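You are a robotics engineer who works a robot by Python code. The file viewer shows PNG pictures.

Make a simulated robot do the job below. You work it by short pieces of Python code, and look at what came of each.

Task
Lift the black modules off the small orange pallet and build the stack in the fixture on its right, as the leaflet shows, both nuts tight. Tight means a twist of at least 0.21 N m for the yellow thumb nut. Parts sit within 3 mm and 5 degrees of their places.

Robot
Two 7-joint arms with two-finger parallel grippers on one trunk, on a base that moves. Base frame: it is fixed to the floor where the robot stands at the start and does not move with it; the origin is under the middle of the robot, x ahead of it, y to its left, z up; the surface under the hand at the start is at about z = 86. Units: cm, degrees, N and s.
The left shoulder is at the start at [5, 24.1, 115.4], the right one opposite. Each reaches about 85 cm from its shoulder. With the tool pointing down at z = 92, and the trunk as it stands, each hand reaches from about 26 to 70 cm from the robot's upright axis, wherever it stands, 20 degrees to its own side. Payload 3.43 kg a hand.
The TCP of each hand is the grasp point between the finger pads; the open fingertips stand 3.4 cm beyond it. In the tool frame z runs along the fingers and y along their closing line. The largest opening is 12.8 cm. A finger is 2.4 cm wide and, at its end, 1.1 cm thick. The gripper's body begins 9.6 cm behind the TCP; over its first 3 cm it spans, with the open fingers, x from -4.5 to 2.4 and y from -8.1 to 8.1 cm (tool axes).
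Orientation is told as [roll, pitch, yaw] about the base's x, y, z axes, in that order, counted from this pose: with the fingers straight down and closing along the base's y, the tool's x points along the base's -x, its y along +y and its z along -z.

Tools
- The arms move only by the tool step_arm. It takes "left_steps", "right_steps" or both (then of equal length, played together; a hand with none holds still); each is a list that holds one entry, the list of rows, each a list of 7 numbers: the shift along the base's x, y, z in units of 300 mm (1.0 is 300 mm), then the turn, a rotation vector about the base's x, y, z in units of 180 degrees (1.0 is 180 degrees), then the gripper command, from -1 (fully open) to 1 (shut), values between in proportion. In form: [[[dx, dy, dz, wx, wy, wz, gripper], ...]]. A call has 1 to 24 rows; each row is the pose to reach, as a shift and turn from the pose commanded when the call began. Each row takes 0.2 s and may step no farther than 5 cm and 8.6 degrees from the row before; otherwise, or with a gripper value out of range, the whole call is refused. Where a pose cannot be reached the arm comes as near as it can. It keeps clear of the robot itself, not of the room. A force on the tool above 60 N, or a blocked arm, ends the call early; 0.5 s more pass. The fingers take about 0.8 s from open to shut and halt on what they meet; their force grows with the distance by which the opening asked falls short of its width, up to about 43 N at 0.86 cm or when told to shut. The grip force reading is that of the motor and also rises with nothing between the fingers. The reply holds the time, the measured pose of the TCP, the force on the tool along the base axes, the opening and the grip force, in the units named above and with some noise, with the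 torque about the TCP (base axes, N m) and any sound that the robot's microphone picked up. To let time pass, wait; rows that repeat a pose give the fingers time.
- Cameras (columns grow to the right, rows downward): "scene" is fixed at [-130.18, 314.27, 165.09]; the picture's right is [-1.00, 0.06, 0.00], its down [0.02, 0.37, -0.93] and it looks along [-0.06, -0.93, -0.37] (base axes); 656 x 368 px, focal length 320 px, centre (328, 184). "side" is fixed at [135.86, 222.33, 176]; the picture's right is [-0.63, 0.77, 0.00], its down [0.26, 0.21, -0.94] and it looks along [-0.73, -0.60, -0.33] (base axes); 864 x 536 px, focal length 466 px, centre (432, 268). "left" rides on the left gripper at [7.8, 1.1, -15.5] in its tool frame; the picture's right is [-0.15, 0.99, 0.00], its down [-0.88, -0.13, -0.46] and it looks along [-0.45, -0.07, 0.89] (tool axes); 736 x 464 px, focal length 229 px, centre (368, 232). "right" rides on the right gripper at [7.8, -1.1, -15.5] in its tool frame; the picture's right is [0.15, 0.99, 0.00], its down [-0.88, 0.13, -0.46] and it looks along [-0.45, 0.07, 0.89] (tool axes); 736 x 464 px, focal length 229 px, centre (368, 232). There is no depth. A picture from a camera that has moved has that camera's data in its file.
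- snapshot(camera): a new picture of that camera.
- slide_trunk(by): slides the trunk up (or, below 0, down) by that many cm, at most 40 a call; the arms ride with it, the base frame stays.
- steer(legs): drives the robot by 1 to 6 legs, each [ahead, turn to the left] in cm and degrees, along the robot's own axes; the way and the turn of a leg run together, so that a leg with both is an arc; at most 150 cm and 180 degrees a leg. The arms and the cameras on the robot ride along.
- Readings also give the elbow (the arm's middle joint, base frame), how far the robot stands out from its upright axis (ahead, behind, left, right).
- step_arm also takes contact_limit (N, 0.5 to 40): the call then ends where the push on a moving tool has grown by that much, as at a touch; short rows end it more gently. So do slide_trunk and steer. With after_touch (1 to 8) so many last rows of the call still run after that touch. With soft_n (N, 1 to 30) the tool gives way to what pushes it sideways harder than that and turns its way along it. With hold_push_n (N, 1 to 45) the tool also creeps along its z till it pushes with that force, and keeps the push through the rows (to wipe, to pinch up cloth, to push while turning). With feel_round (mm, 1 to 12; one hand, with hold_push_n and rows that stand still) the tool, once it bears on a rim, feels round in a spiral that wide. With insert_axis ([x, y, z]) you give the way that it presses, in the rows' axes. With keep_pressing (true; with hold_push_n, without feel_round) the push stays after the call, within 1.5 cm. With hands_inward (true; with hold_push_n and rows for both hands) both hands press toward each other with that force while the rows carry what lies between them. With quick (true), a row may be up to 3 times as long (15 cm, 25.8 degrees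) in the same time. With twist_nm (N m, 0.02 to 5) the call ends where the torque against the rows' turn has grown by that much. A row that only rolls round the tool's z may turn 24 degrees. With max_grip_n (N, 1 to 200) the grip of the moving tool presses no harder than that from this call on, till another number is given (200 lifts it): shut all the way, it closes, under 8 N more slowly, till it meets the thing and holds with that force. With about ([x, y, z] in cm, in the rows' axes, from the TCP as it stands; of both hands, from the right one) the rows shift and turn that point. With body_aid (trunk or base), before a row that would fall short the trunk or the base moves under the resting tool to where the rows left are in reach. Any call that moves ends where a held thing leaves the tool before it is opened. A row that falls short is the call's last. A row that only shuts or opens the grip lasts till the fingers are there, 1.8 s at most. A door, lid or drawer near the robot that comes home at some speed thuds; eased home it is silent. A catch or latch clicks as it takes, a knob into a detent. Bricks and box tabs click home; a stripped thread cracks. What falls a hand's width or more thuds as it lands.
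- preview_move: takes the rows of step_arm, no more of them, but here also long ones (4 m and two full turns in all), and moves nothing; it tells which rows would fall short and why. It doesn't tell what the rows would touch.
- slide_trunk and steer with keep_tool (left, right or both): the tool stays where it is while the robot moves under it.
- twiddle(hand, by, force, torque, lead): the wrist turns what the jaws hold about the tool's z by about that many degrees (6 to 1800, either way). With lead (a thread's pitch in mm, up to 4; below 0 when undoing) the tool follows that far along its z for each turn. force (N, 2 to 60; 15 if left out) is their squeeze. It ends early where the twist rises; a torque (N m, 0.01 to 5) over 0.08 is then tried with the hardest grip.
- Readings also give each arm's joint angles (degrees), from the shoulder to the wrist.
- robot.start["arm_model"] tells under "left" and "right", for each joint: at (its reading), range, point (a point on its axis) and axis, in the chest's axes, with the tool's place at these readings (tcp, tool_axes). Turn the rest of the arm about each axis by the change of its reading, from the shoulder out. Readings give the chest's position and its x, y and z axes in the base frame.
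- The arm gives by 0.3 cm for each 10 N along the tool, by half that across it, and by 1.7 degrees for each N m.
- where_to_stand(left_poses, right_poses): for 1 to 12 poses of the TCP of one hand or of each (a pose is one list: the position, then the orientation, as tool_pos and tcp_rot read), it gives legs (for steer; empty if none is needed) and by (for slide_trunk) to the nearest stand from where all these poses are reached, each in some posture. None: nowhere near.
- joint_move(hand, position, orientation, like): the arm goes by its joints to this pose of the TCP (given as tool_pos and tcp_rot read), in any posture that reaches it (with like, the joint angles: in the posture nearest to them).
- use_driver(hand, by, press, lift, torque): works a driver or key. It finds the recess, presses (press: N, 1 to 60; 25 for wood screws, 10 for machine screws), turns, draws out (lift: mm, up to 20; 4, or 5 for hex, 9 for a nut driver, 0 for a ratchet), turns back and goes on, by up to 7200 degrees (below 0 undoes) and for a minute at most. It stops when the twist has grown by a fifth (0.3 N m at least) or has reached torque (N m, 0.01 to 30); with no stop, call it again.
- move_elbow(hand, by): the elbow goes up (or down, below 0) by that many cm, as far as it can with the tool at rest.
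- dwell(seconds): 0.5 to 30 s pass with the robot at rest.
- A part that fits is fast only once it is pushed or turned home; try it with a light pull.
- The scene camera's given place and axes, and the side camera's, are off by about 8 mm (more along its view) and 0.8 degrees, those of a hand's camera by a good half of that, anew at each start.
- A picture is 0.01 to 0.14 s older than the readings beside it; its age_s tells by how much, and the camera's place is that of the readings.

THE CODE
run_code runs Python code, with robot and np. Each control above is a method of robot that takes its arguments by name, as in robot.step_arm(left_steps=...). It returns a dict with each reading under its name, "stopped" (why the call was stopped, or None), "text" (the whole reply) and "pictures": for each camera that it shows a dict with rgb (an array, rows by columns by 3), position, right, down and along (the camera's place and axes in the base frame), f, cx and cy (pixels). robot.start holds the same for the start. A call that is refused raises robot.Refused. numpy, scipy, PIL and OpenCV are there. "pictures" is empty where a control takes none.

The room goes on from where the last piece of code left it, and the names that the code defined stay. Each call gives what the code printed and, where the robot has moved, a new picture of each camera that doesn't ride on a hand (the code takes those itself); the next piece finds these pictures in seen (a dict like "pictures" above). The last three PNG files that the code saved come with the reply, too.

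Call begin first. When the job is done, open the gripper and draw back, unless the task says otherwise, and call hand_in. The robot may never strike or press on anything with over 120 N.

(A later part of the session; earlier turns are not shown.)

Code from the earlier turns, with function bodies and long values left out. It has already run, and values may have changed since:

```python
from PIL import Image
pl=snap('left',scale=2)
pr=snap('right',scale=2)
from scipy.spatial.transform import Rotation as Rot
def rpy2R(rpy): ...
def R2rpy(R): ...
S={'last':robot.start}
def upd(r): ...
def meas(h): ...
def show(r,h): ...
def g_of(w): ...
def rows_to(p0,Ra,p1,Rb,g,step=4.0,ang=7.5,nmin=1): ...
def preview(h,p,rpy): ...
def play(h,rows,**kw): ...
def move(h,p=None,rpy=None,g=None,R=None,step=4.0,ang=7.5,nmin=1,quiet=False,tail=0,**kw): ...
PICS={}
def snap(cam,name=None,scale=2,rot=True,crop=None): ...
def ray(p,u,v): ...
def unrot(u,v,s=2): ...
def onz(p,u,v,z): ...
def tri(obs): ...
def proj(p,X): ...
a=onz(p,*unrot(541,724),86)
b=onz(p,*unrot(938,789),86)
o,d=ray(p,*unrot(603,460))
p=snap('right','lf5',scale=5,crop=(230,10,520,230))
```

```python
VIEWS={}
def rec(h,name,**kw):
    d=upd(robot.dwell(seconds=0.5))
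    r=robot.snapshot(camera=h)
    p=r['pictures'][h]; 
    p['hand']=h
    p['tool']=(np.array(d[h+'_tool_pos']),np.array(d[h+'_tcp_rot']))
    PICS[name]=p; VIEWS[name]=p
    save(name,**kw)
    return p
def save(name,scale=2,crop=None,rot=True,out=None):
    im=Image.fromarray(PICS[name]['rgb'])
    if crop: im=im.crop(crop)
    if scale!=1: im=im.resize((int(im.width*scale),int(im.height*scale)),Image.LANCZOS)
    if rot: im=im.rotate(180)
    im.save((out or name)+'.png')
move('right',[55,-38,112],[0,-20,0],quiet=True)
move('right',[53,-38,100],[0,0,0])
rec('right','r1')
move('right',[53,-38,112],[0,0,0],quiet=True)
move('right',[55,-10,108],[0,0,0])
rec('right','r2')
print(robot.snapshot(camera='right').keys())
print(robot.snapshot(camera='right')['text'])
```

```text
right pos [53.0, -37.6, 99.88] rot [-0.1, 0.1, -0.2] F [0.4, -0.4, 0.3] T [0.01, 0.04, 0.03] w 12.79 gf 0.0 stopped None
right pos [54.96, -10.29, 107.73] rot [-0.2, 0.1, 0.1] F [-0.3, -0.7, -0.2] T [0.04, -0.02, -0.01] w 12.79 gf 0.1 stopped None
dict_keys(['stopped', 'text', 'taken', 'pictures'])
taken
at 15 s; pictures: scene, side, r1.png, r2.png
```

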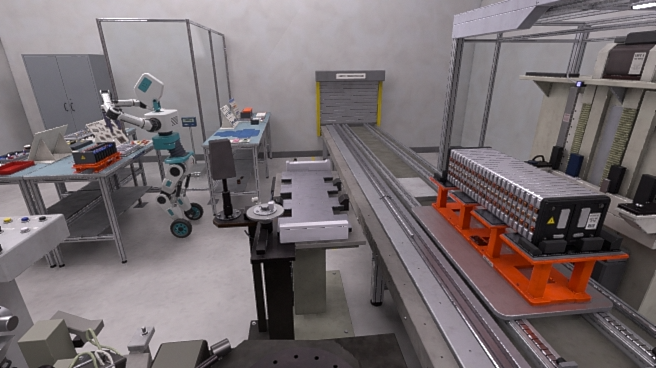

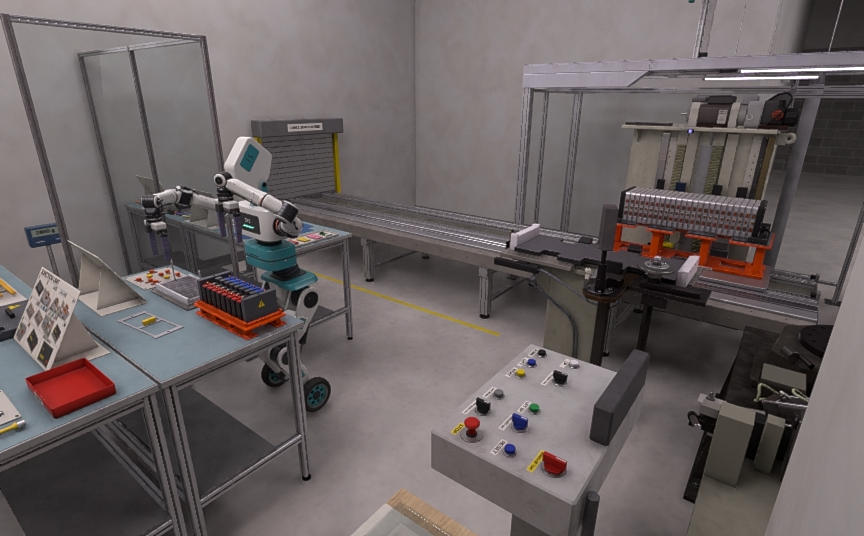

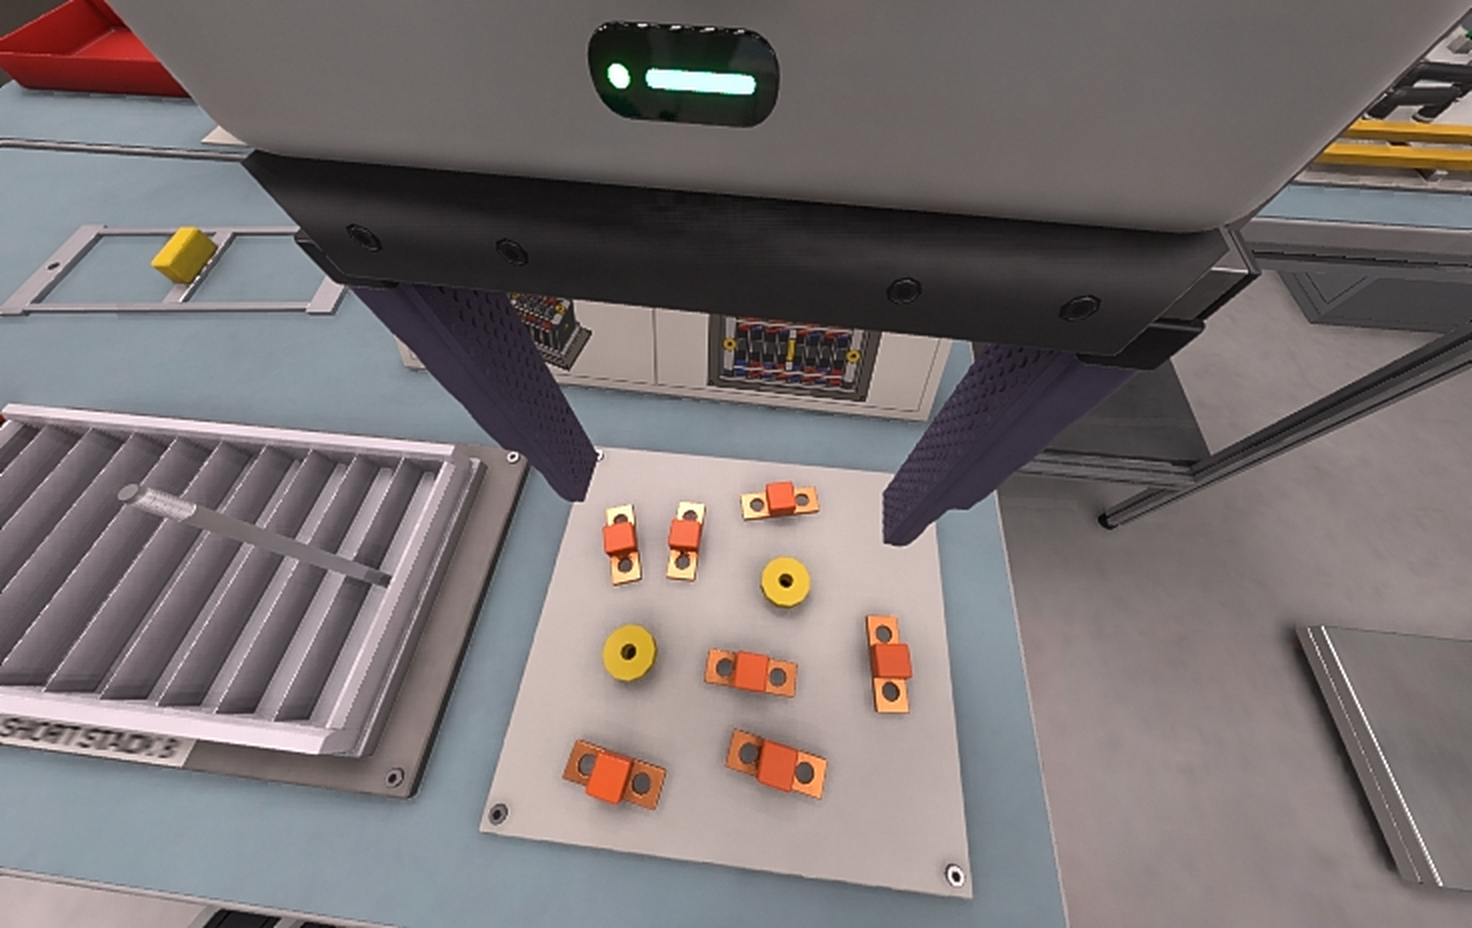

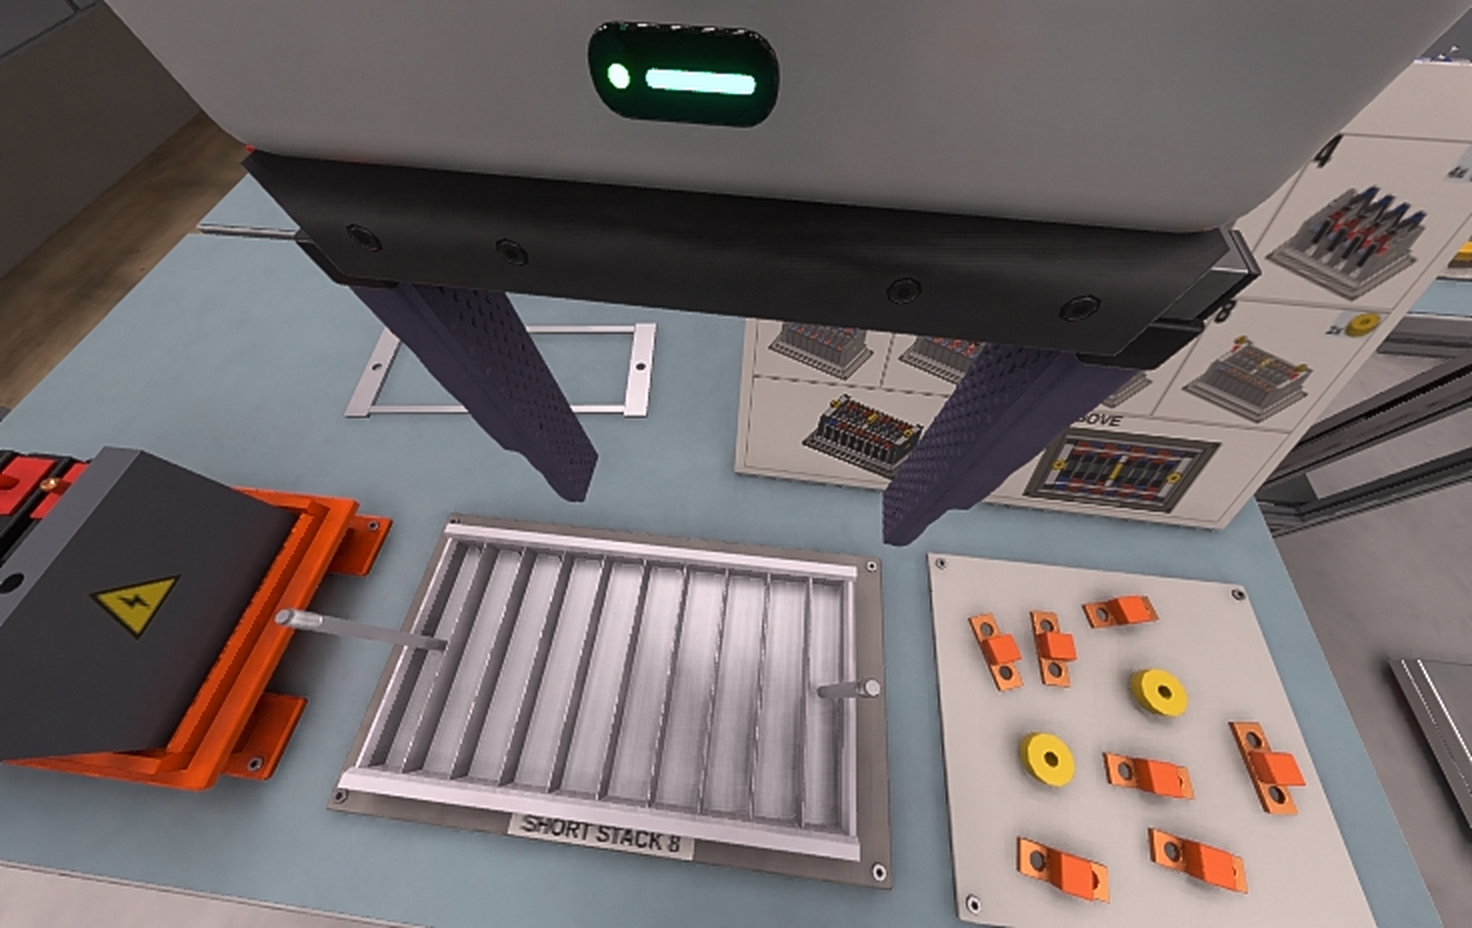

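```python
A=[]
for i in range(6):
    d=upd(robot.dwell(seconds=0.5)); A.append(d['right_tool_pos']+d['right_tcp_rot']+d['right_wrist_force'])
A=np.array(A); print(A.mean(0).round(2),A.std(0).round(3))
B=[]
for i in range(4):
    p=robot.snapshot(camera='right')['pictures']['right']; B.append(list(p['position'])+list(p['along'])+list(p['right']))
print(np.array(B))
print(d['text'])
```

```text
[ 5.4950e+01 -1.0260e+01  1.0774e+02 -1.0000e-01  0.0000e+00  2.0000e-01
  8.0000e-02  7.0000e-02 -3.0000e-02] [0.    0.004 0.    0.    0.    0.    0.329 0.34  0.314]
[[ 4.6870e+01 -1.1580e+01  1.2323e+02  4.5020e-01  6.7600e-02 -8.9040e-01
  -1.4840e-01  9.8890e-01  0.0000e+00]
 [ 4.6870e+01 -1.1580e+01  1.2323e+02  4.5020e-01  6.7600e-02 -8.9040e-01
  -1.4840e-01  9.8890e-01  0.0000e+00]
 [ 4.6870e+01 -1.1580e+01  1.2323e+02  4.5020e-01  6.7600e-02 -8.9040e-01
  -1.4840e-01  9.8890e-01  0.0000e+00]
 [ 4.6870e+01 -1.1580e+01  1.2323e+02  4.5020e-01  6.7600e-02 -8.9040e-01
  -1.4840e-01  9.8890e-01  0.0000e+00]]
time_s: 18.1
left_tool_pos: [36.74, 24.19, 119.42]
left_tcp_rot: [-0.1, 0.0, 0.0]
left_wrist_force: [-0.3, 0.0, 0.3]
left_mean force: [0.17, 0.45, 0.35]
left_ft_torque: [0.01, 0.01, -0.01]
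left_grip_width: 12.79
left_grip_force: 0.1
left_joint angles: [129.6, 49.1, -87.9, 100.0, -56.4, 115.4, -120.7]
left_elbow: [21.97, 46.19, 129.6]
right_tool_pos: [54.95, -10.26, 107.74]
right_tcp_rot: [-0.1, 0.0, 0.2]
right_wrist_force: [0.2, -0.1, 0.2]
right_mean force: [0.01, 0.18, 0.33]
right_ft_torque: [-0.01, 0.02, 0.0]
right_grip_width: 12.79
right_grip_force: 0.1
right_joint angles: [116.3, 14.7, -105.9, 62.5, -63.6, 94.4, -134.9]
right_elbow: [32.71, -30.13, 128.19]
trunk travel left (down, up): [-32.5, 7.6]
robot x, y, heading: [0.01, 0.14, 0.3]
stands out: [59.7, 28.0, 52.5, 37.3]
chest position: [-0.06, 0.0, 115.18]
chest axes: [[1.0, 0.0, 0.0], [0.0, 1.0, 0.0], [0.0, 0.0, 1.0]]
at 18 s; pictures: scene, side
```

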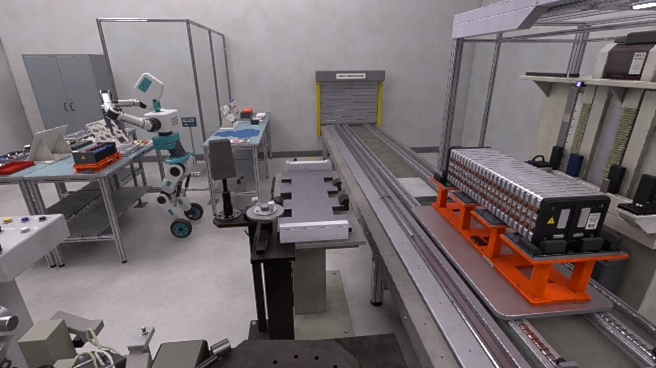

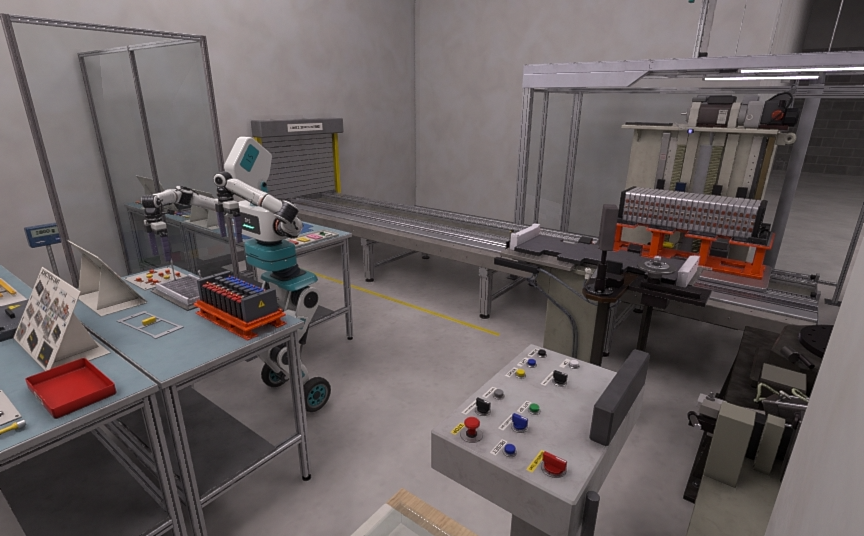

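```python
def mv(h,p=None,rpy=None,**kw):
    q=kw.pop('quiet',False)
    r=move(h,p,rpy,quiet=True,**kw)
    d=upd(robot.dwell(seconds=0.5))
    if not q: show(d,h)
    return r
mv('right',[50,-26,108],[0,0,-45]); rec('right','r3')
mv('right',[48,-30,107],[0,0,-90]); rec('right','r4')
mv('right',[44,-28,107],[0,0,-135],quiet=True)
mv('right',[42,-30,107],[0,0,-180]); rec('right','r5')
print(S['last']['right_joint angles'])
```

```text
right pos [50.1, -25.73, 108.12] rot [-0.2, 0.1, -45.0] F [0.1, 0.5, -0.1] T [-0.01, 0.03, -0.05] w 12.79 gf 0.0 stopped None
right pos [47.91, -30.19, 107.17] rot [0.1, 0.1, -90.1] F [0.0, 0.1, 0.4] T [-0.01, -0.01, -0.01] w 12.79 gf 0.1 stopped None
right pos [42.05, -29.91, 106.9] rot [0.1, 0.1, -180.0] F [0.8, 0.5, -0.2] T [0.01, 0.01, 0.02] w 12.79 gf 0.1 stopped None
[137.9, 55.4, -123.2, 104.8, -63.7, 91.9, 42.0]
at 29 s; pictures: scene, side, r3.png, r4.png, r5.png
```

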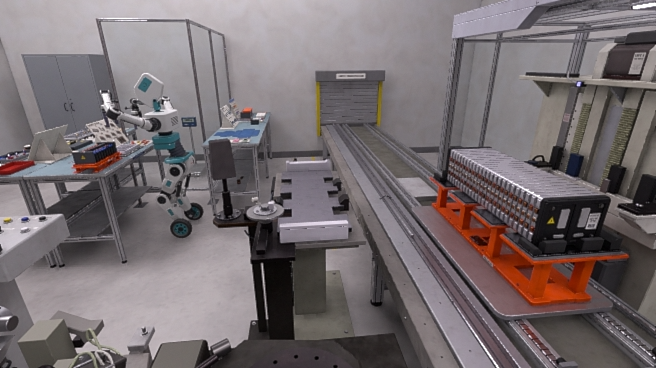

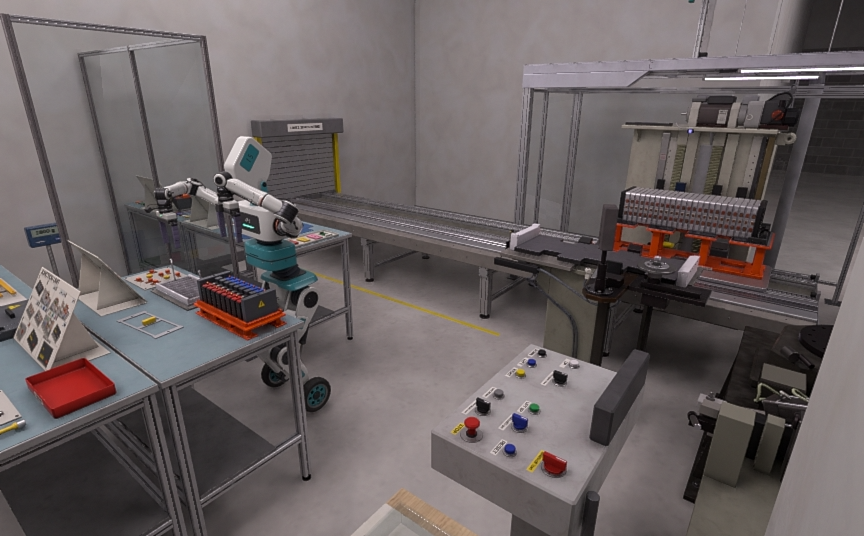

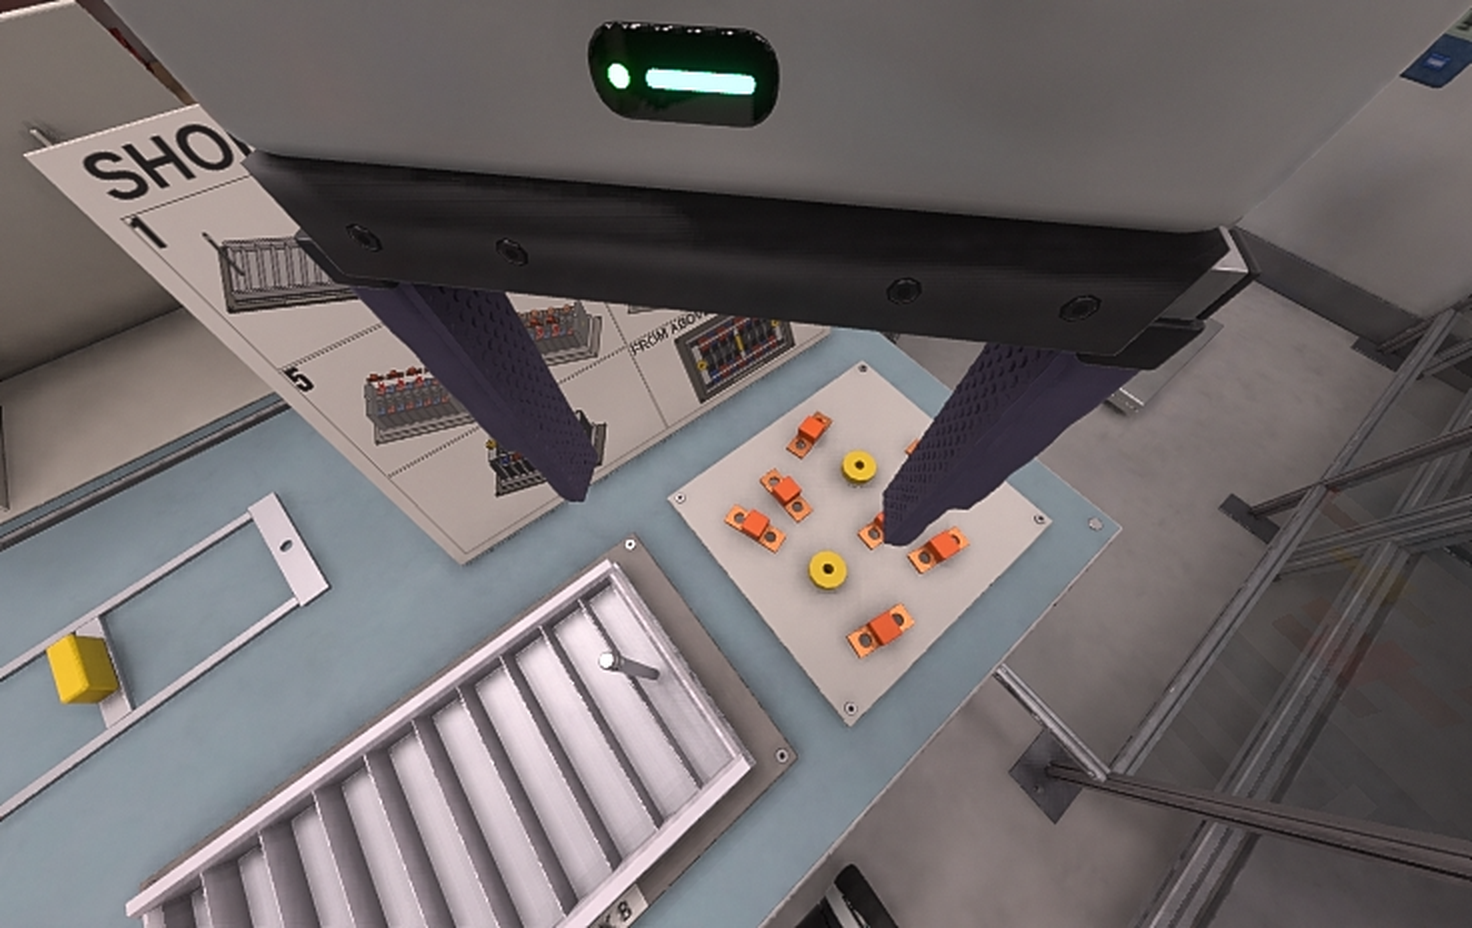

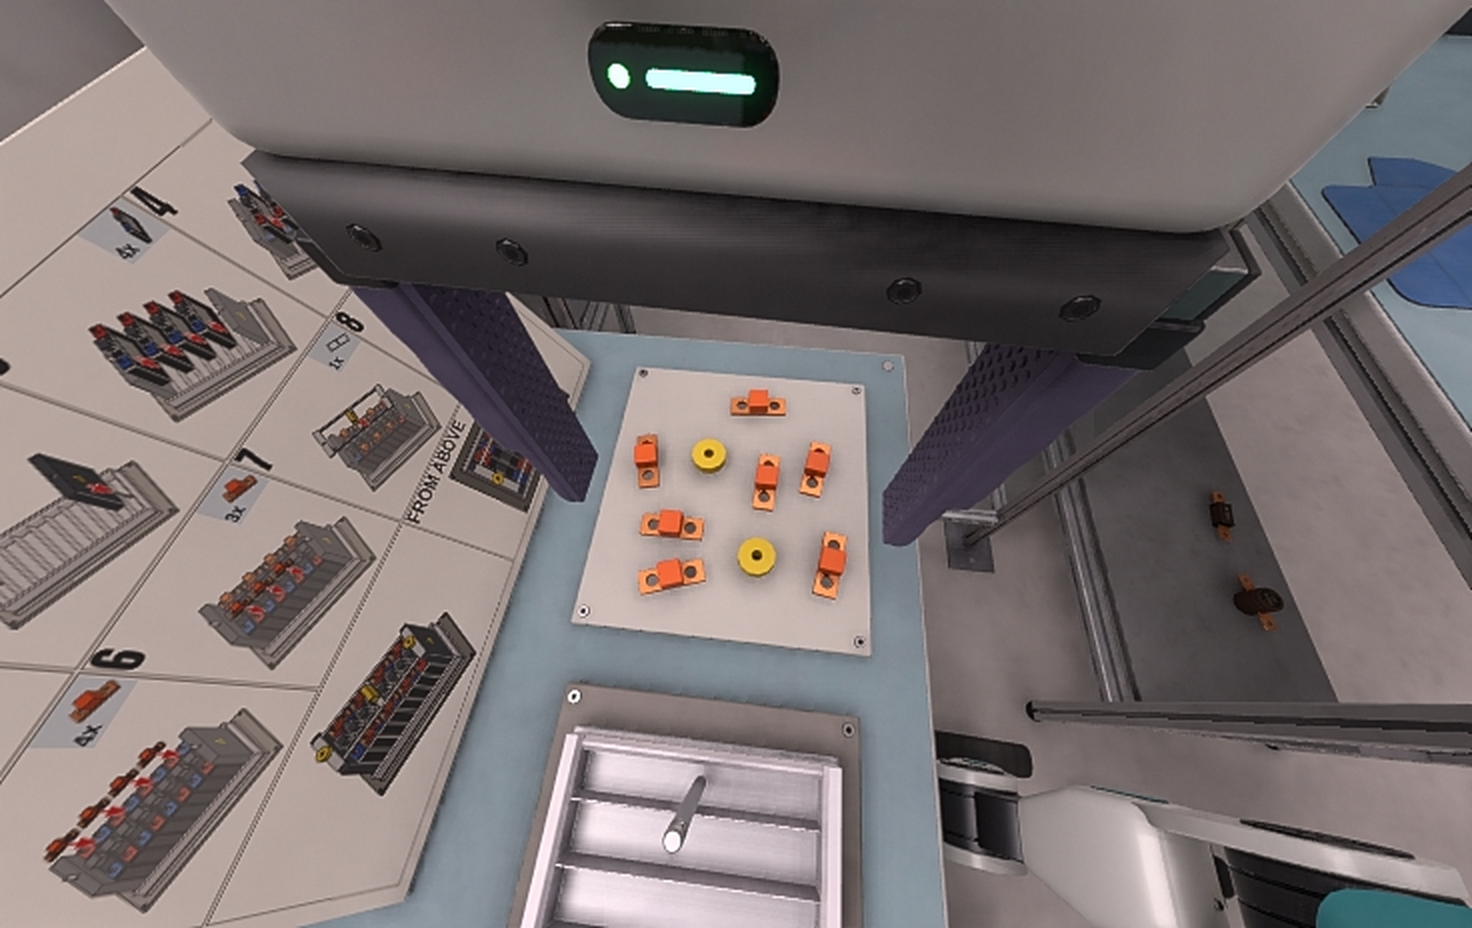

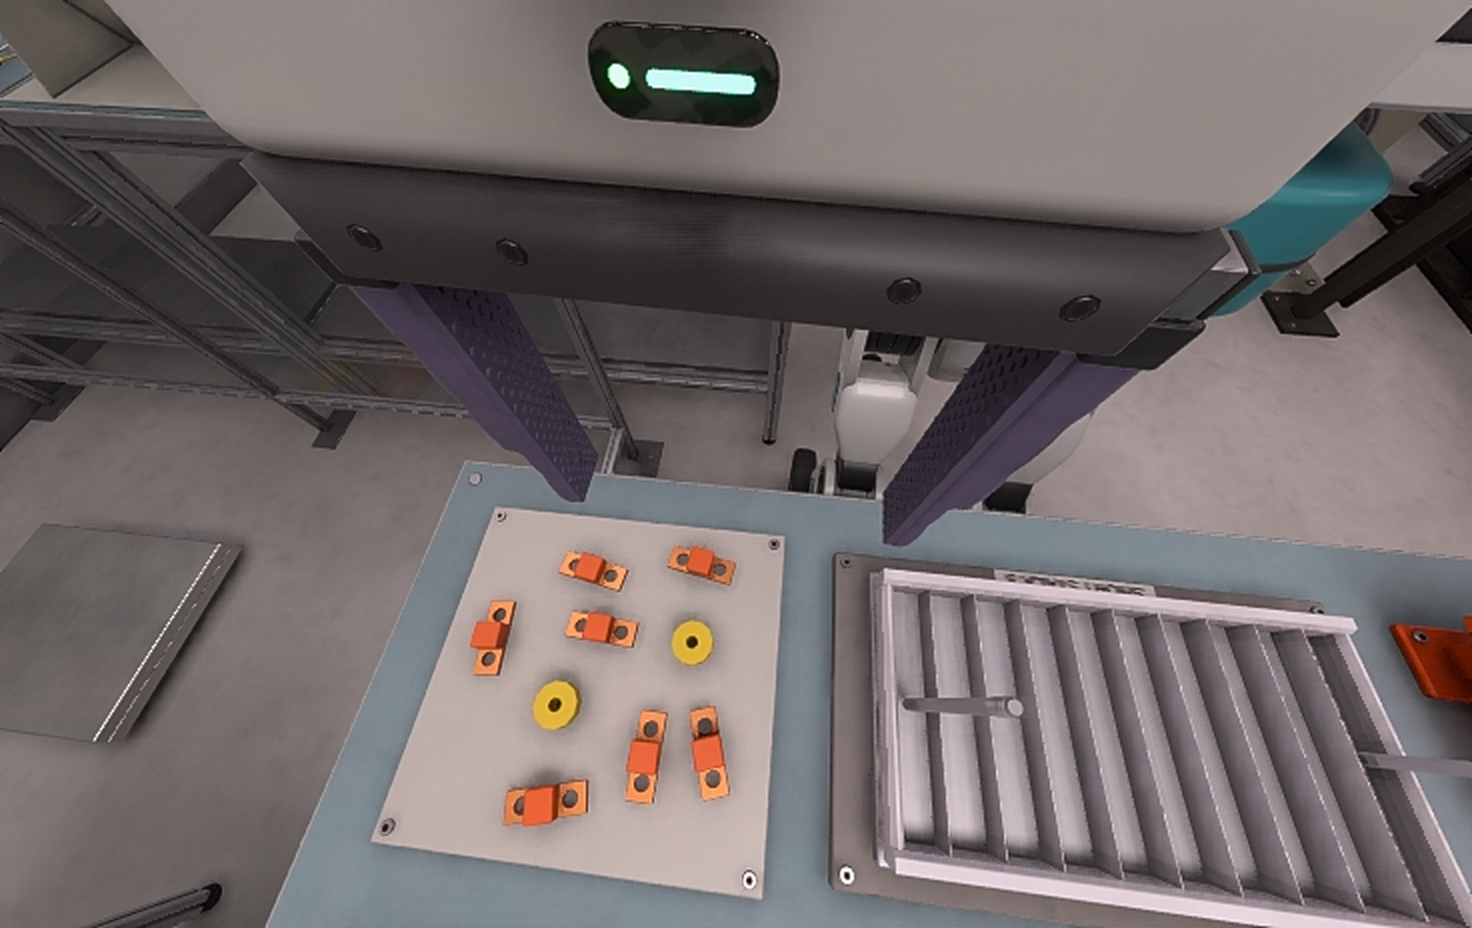

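```python
OBS={
'r1':dict(A=(497,815),B=(955,876),E=(394,777),F=(513,457),N1=(628,652),N2=(785,581),RR=(128,492)),
'r2':dict(A=(974,905),C=(940,563),D=(1238,594),E=(879,872),F=(871,566),G=(341,796),H=(455,521),N1=(1051,759),N2=(1164,692),RR=(872,688),RL=(284,617)),
'r3':dict(A=(851,708),B=(1039,519),C=(680,498),D=(863,368),E=(782,756),F=(630,545),N1=(828,569),N2=(859,465),RR=(606,661)),
'r4':dict(A=(860,641),B=(857,390),C=(583,611),D=(643,373),E=(848,730),F=(574,696),N1=(757,555),N2=(709,453),RR=(672,841)),
'r5':dict(A=(774,544),B=(501,516),C=(749,880),D=(387,827),E=(846,562),F=(847,875),G=(1318,609),N1=(692,642),N2=(554,705),RR=(1014,707))}
from scipy.optimize import least_squares
CAL={'left':np.zeros(8),'right':np.zeros(8)}
def cam(p,c=None):
    c=CAL[p['hand']] if c is None else c
    Rc=np.stack([p['right'],p['down'],p['along']],1)
    U,_,Vt=np.linalg.svd(Rc); Rc=U@Vt
    pos=np.array(p['position'])+Rc@c[:3]
    Rc=Rc@Rot.from_rotvec(np.radians(c[3:6])).as_matrix()
    return dict(position=pos,right=Rc[:,0],down=Rc[:,1],along=Rc[:,2],f=p['f']*(1+c[6]),cx=p['cx'],cy=p['cy'],rgb=p['rgb'],k=c[7])
def projk(q,X):
    d=np.array(X,float)-q['position']; z=d@q['along']; a=(d@q['right'])/z; b=(d@q['down'])/z
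    s=1+q['k']*(a*a+b*b)
    return np.stack([q['cx']+q['f']*a*s,q['cy']+q['f']*b*s],-1)
def BA(OBS,hands,free=(0,1,2,3,4,5),verbose=True):
    names=sorted({k for o in OBS.values() for k in o if sum(k in oo for oo in OBS.values())>1})
    X0=[tri([(cam(PICS[v]),*unrot(*o[n])) for v,o in OBS.items() if n in o])[0] for n in names]
    nf=len(free)
    def unpack(x):
        C={}
        for i,h in enumerate(hands):
            c=np.zeros(8); c[list(free)]=x[i*nf:(i+1)*nf]; C[h]=c
        return C,x[len(hands)*nf:].reshape(-1,3)
    def res(x):
        C,X=unpack(x); r=[]
        for v,o in OBS.items():
            q=cam(PICS[v],C[PICS[v]['hand']])
            for n in o:
                if n in names: r+=list(projk(q,X[names.index(n)])-unrot(*o[n]))
        return np.array(r)
    x0=np.concatenate([np.zeros(nf*len(hands)),np.ravel(X0)])
    s=least_squares(res,x0,loss='soft_l1',f_scale=0.5)
    C,X=unpack(s.x)
    r=res(s.x); cov=np.linalg.pinv(s.jac.T@s.jac)*np.mean(r**2)
    if verbose:
        print('rms0',np.sqrt(np.mean(res(x0)**2)).round(2),'rms',np.sqrt(np.mean(r**2)).round(3),'max',np.abs(r).max().round(2))
        for i,h in enumerate(hands): print(h,C[h].round(3),'sd',np.sqrt(np.diag(cov))[i*nf:(i+1)*nf].round(3))
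        for n,x in zip(names,X): print(n,x.round(2))
    return C,dict(zip(names,X)),r
C,X,r=BA(OBS,['right'])
C2,X2,r=BA(OBS,['right'],free=range(8))
print(onz(PICS['r4'],*unrot(968,545),0),onz(PICS['r5'],*unrot(330,428),0),onz(PICS['r5'],*unrot(638,458),0))
```

```text
rms0 0.6 rms 0.437 max 1.9
right [-0.253  2.583 -5.22  -0.102  0.222  0.371  0.     0.   ] sd [0.059 3.499 6.813 0.087 0.102 0.075]
A [ 37.86 -27.53  91.89]
B [ 38.55 -51.    91.35]
C [ 59.1  -26.73  91.79]
D [ 59.94 -50.04  91.64]
E [ 38.68 -21.69  92.26]
F [ 57.9  -20.97  92.24]
G [37.42 13.21 92.5 ]
N1 [ 46.33 -32.62  93.19]
N2 [ 51.6  -41.13  93.11]
RR [ 48.14 -17.46 106.82]
rms0 0.6 rms 0.384 max 1.15
right [-0.271  1.95  -3.847 -0.349  0.257  0.364 -0.013 -0.005] sd [5.300e-02 3.305e+00 6.431e+00 1.080e-01 8.800e-02 6.300e-02 5.000e-03
 2.000e-03]
A [ 37.85 -27.55  90.73]
B [ 38.66 -50.83  90.63]
C [ 59.07 -26.72  90.8 ]
D [ 59.83 -49.79  91.02]
E [ 38.67 -21.7   91.11]
F [ 57.88 -20.98  91.2 ]
G [37.52 12.9  91.94]
N1 [ 46.33 -32.64  92.09]
N2 [ 51.59 -41.12  92.12]
RR [ 48.12 -17.46 105.63]
[-11.1621887  -68.69897525   0.        ] [  -6.3311908 -165.8932831    0.       ] [-10.1912044 -67.9353433   0.       ]
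at 29 s; pictures: none, as the robot has not moved
```

```python
mv('right',[44,-30,108],[0,0,-90],quiet=True)
mv('right',[48,-36,106],[-35,0,0]); rec('right','r6')
mv('right',[55,-30,106],[0,-30,0]); rec('right','r7')
mv('right',[46,-40,112],[0,0,-30])
print(S['last']['right_elbow'])
mv('left',[54,28,112],[0,0,0]); rec('left','l1')
```

```text
right pos [48.06, -35.99, 105.99] rot [-35.0, -0.3, 0.2] F [0.0, -0.1, -0.4] T [-0.03, -0.01, -0.01] w 12.79 gf 0.1 stopped None
right pos [55.15, -30.01, 105.92] rot [-0.2, -29.9, 0.3] F [-0.8, -0.1, -0.9] T [0.04, 0.01, 0.02] w 12.79 gf 0.1 stopped None
right pos [45.85, -39.95, 112.08] rot [0.0, -0.1, -30.1] F [0.3, 0.2, -0.5] T [-0.02, -0.01, 0.04] w 12.79 gf 0.0 stopped None
[18.77, -49.48, 126.67]
left pos [54.25, 27.81, 112.18] rot [-0.1, 0.0, 0.1] F [0.0, -1.0, -0.8] T [0.0, -0.01, 0.02] w 12.79 gf 0.0 stopped None
at 43 s; pictures: scene, side, r6.png, r7.png, l1.png
```

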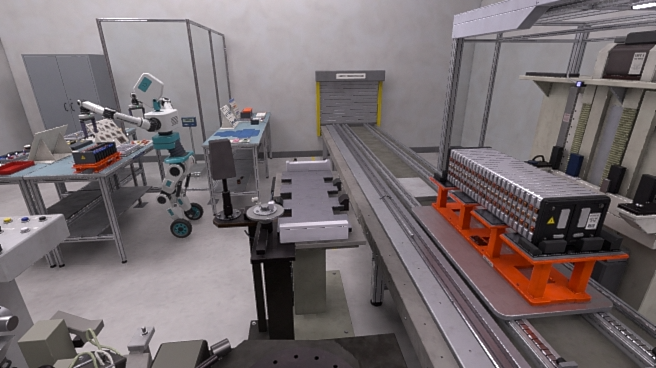

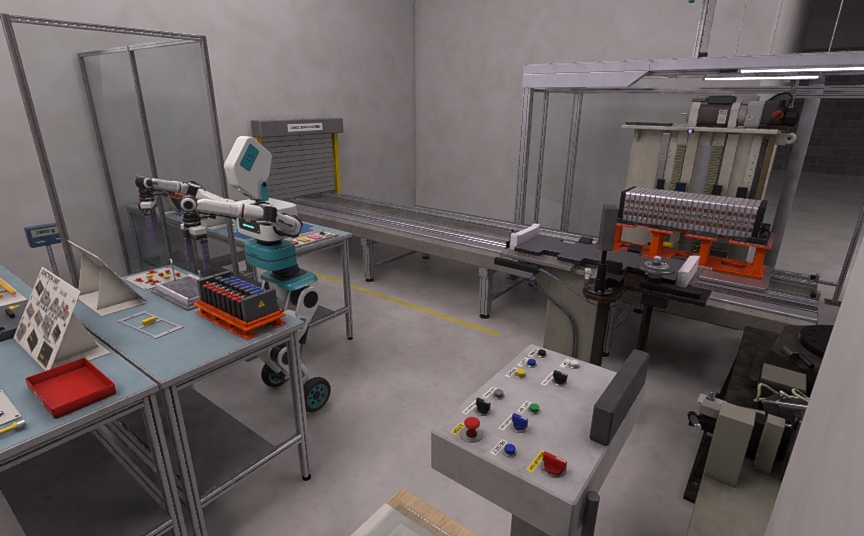

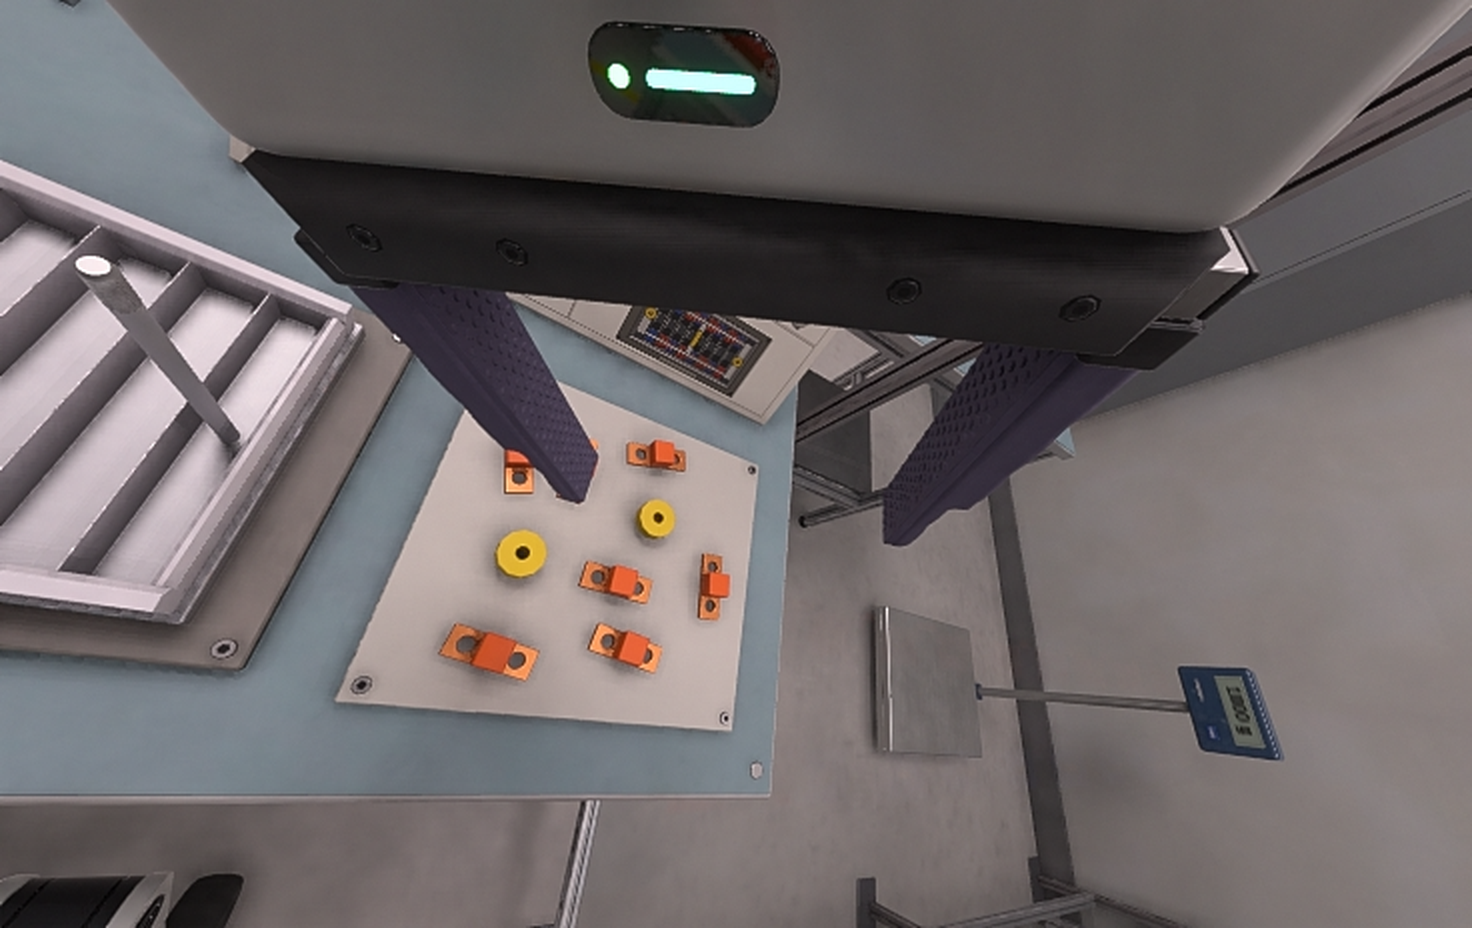

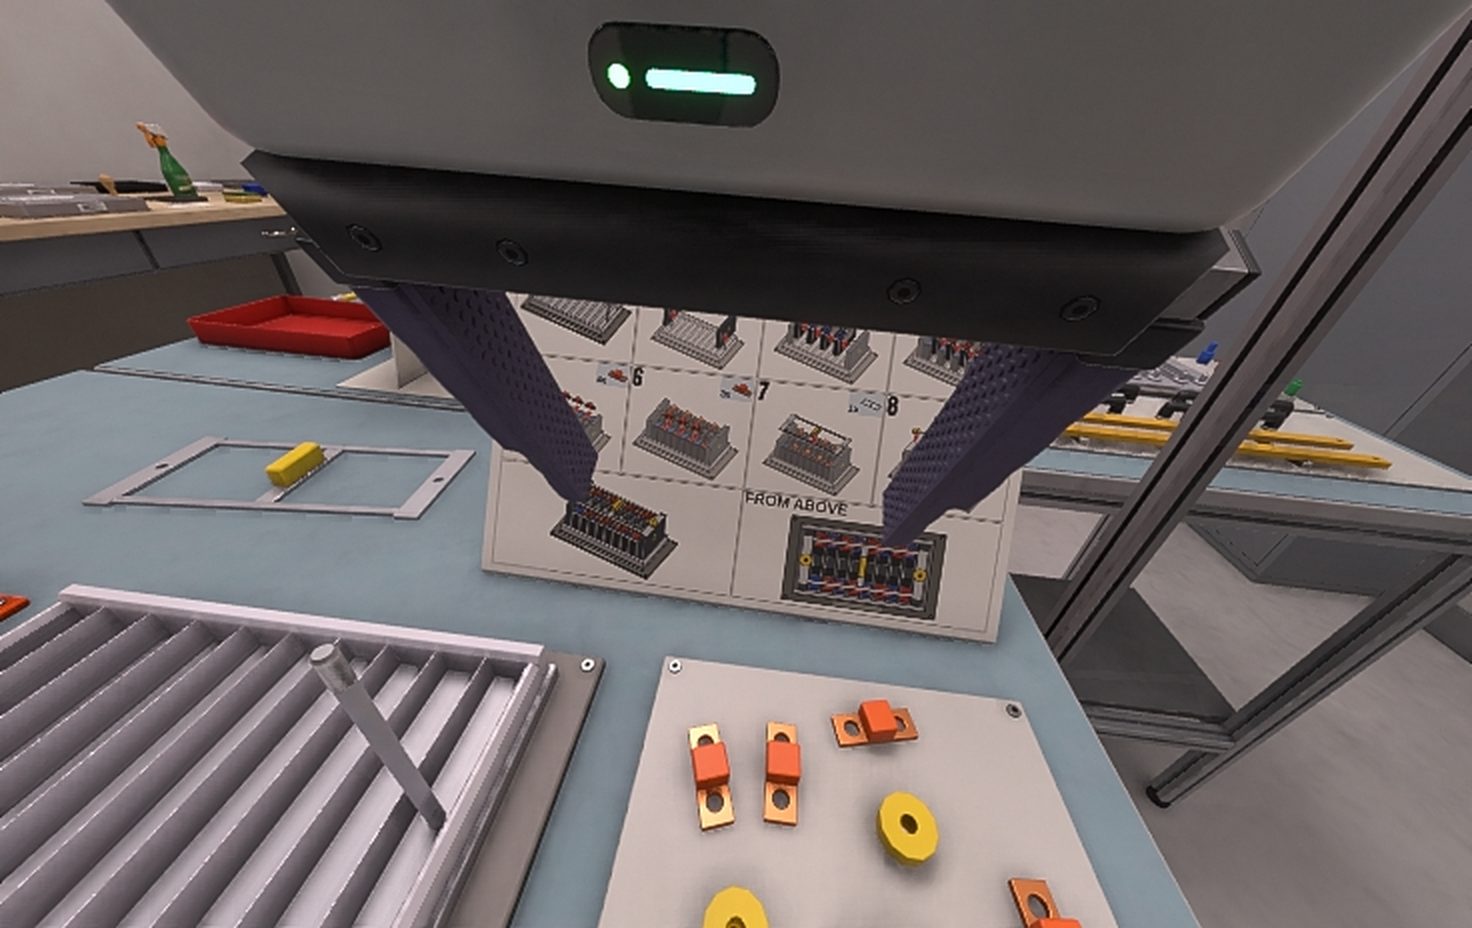

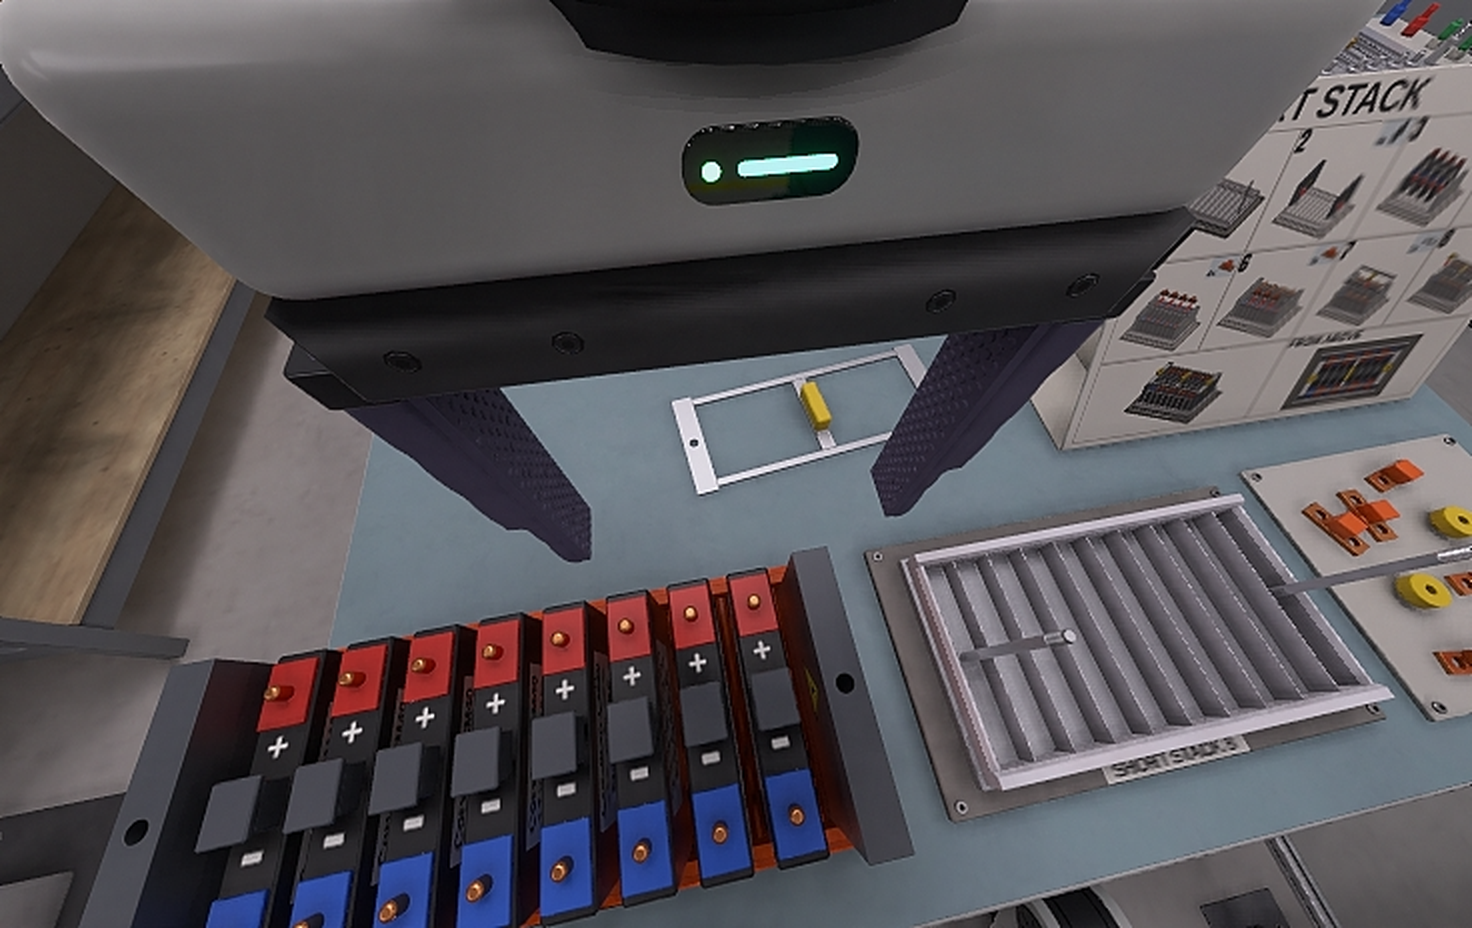

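```python
OBS['r6']=dict(A=(361,684),B=(725,718),D=(752,469),E=(223,649),N1=(522,553),N2=(658,518),RR=(93,265))
OBS['r7']=dict(C=(674,666),D=(1013,710),F=(587,665),N2=(908,824),RR=(322,654))
C,X,r=BA(OBS,['right'])
print(tri([(PICS['l1'],*unrot(845,683)),(pl,741/2,462/2)]))
print(tri([(PICS['l1'],*unrot(136,832)),(pl,1176/2,390/2)]))
mv('left',[48,30,115],[0,0,90]); rec('left','l2')
mv('left',[42,25,114],[0,0,180]); rec('left','l3')
mv('left',[42,-2,110],[0,0,180]); rec('left','l4')
print(S['last']['left_joint angles'])
```

```text
rms0 0.72 rms 0.639 max 2.53
right [-0.168 -0.134  0.113 -0.076  0.17   0.213  0.     0.   ] sd [0.082 0.091 0.064 0.146 0.126 0.095]
A [ 37.91 -27.54  85.97]
B [ 38.62 -50.99  85.41]
C [ 59.15 -26.74  85.72]
D [ 59.95 -49.91  85.82]
E [ 38.7  -21.72  86.29]
F [ 57.92 -20.96  86.17]
G [37.41 13.04 86.7 ]
N1 [ 46.36 -32.6   87.25]
N2 [ 51.64 -41.11  87.18]
RR [ 48.15 -17.47 100.81]
(array([ 46.51302816,  23.22094039, 100.44603223]), array([0.02, 0.02]))
(array([ 45.16796725,  57.59748353, 100.55731462]), array([0.05, 0.05]))
left pos [47.91, 30.12, 114.78] rot [0.2, -0.2, 90.0] F [0.2, 0.0, -0.9] T [0.01, 0.01, 0.03] w 12.79 gf 0.0 stopped None
left pos [42.0, 25.23, 114.16] rot [-0.1, 0.3, 180.0] F [0.3, 1.1, 0.1] T [0.0, 0.02, -0.03] w 12.79 gf 0.1 stopped None
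left pos [41.97, -2.18, 110.07] rot [0.1, 0.1, -180.0] F [0.6, -0.8, 0.5] T [0.0, -0.02, -0.02] w 12.79 gf 0.1 stopped None
[134.3, 3.5, -113.9, 81.5, -42.8, 81.5, 64.6]
at 54 s; pictures: scene, side, l2.png, l3.png, l4.png
```

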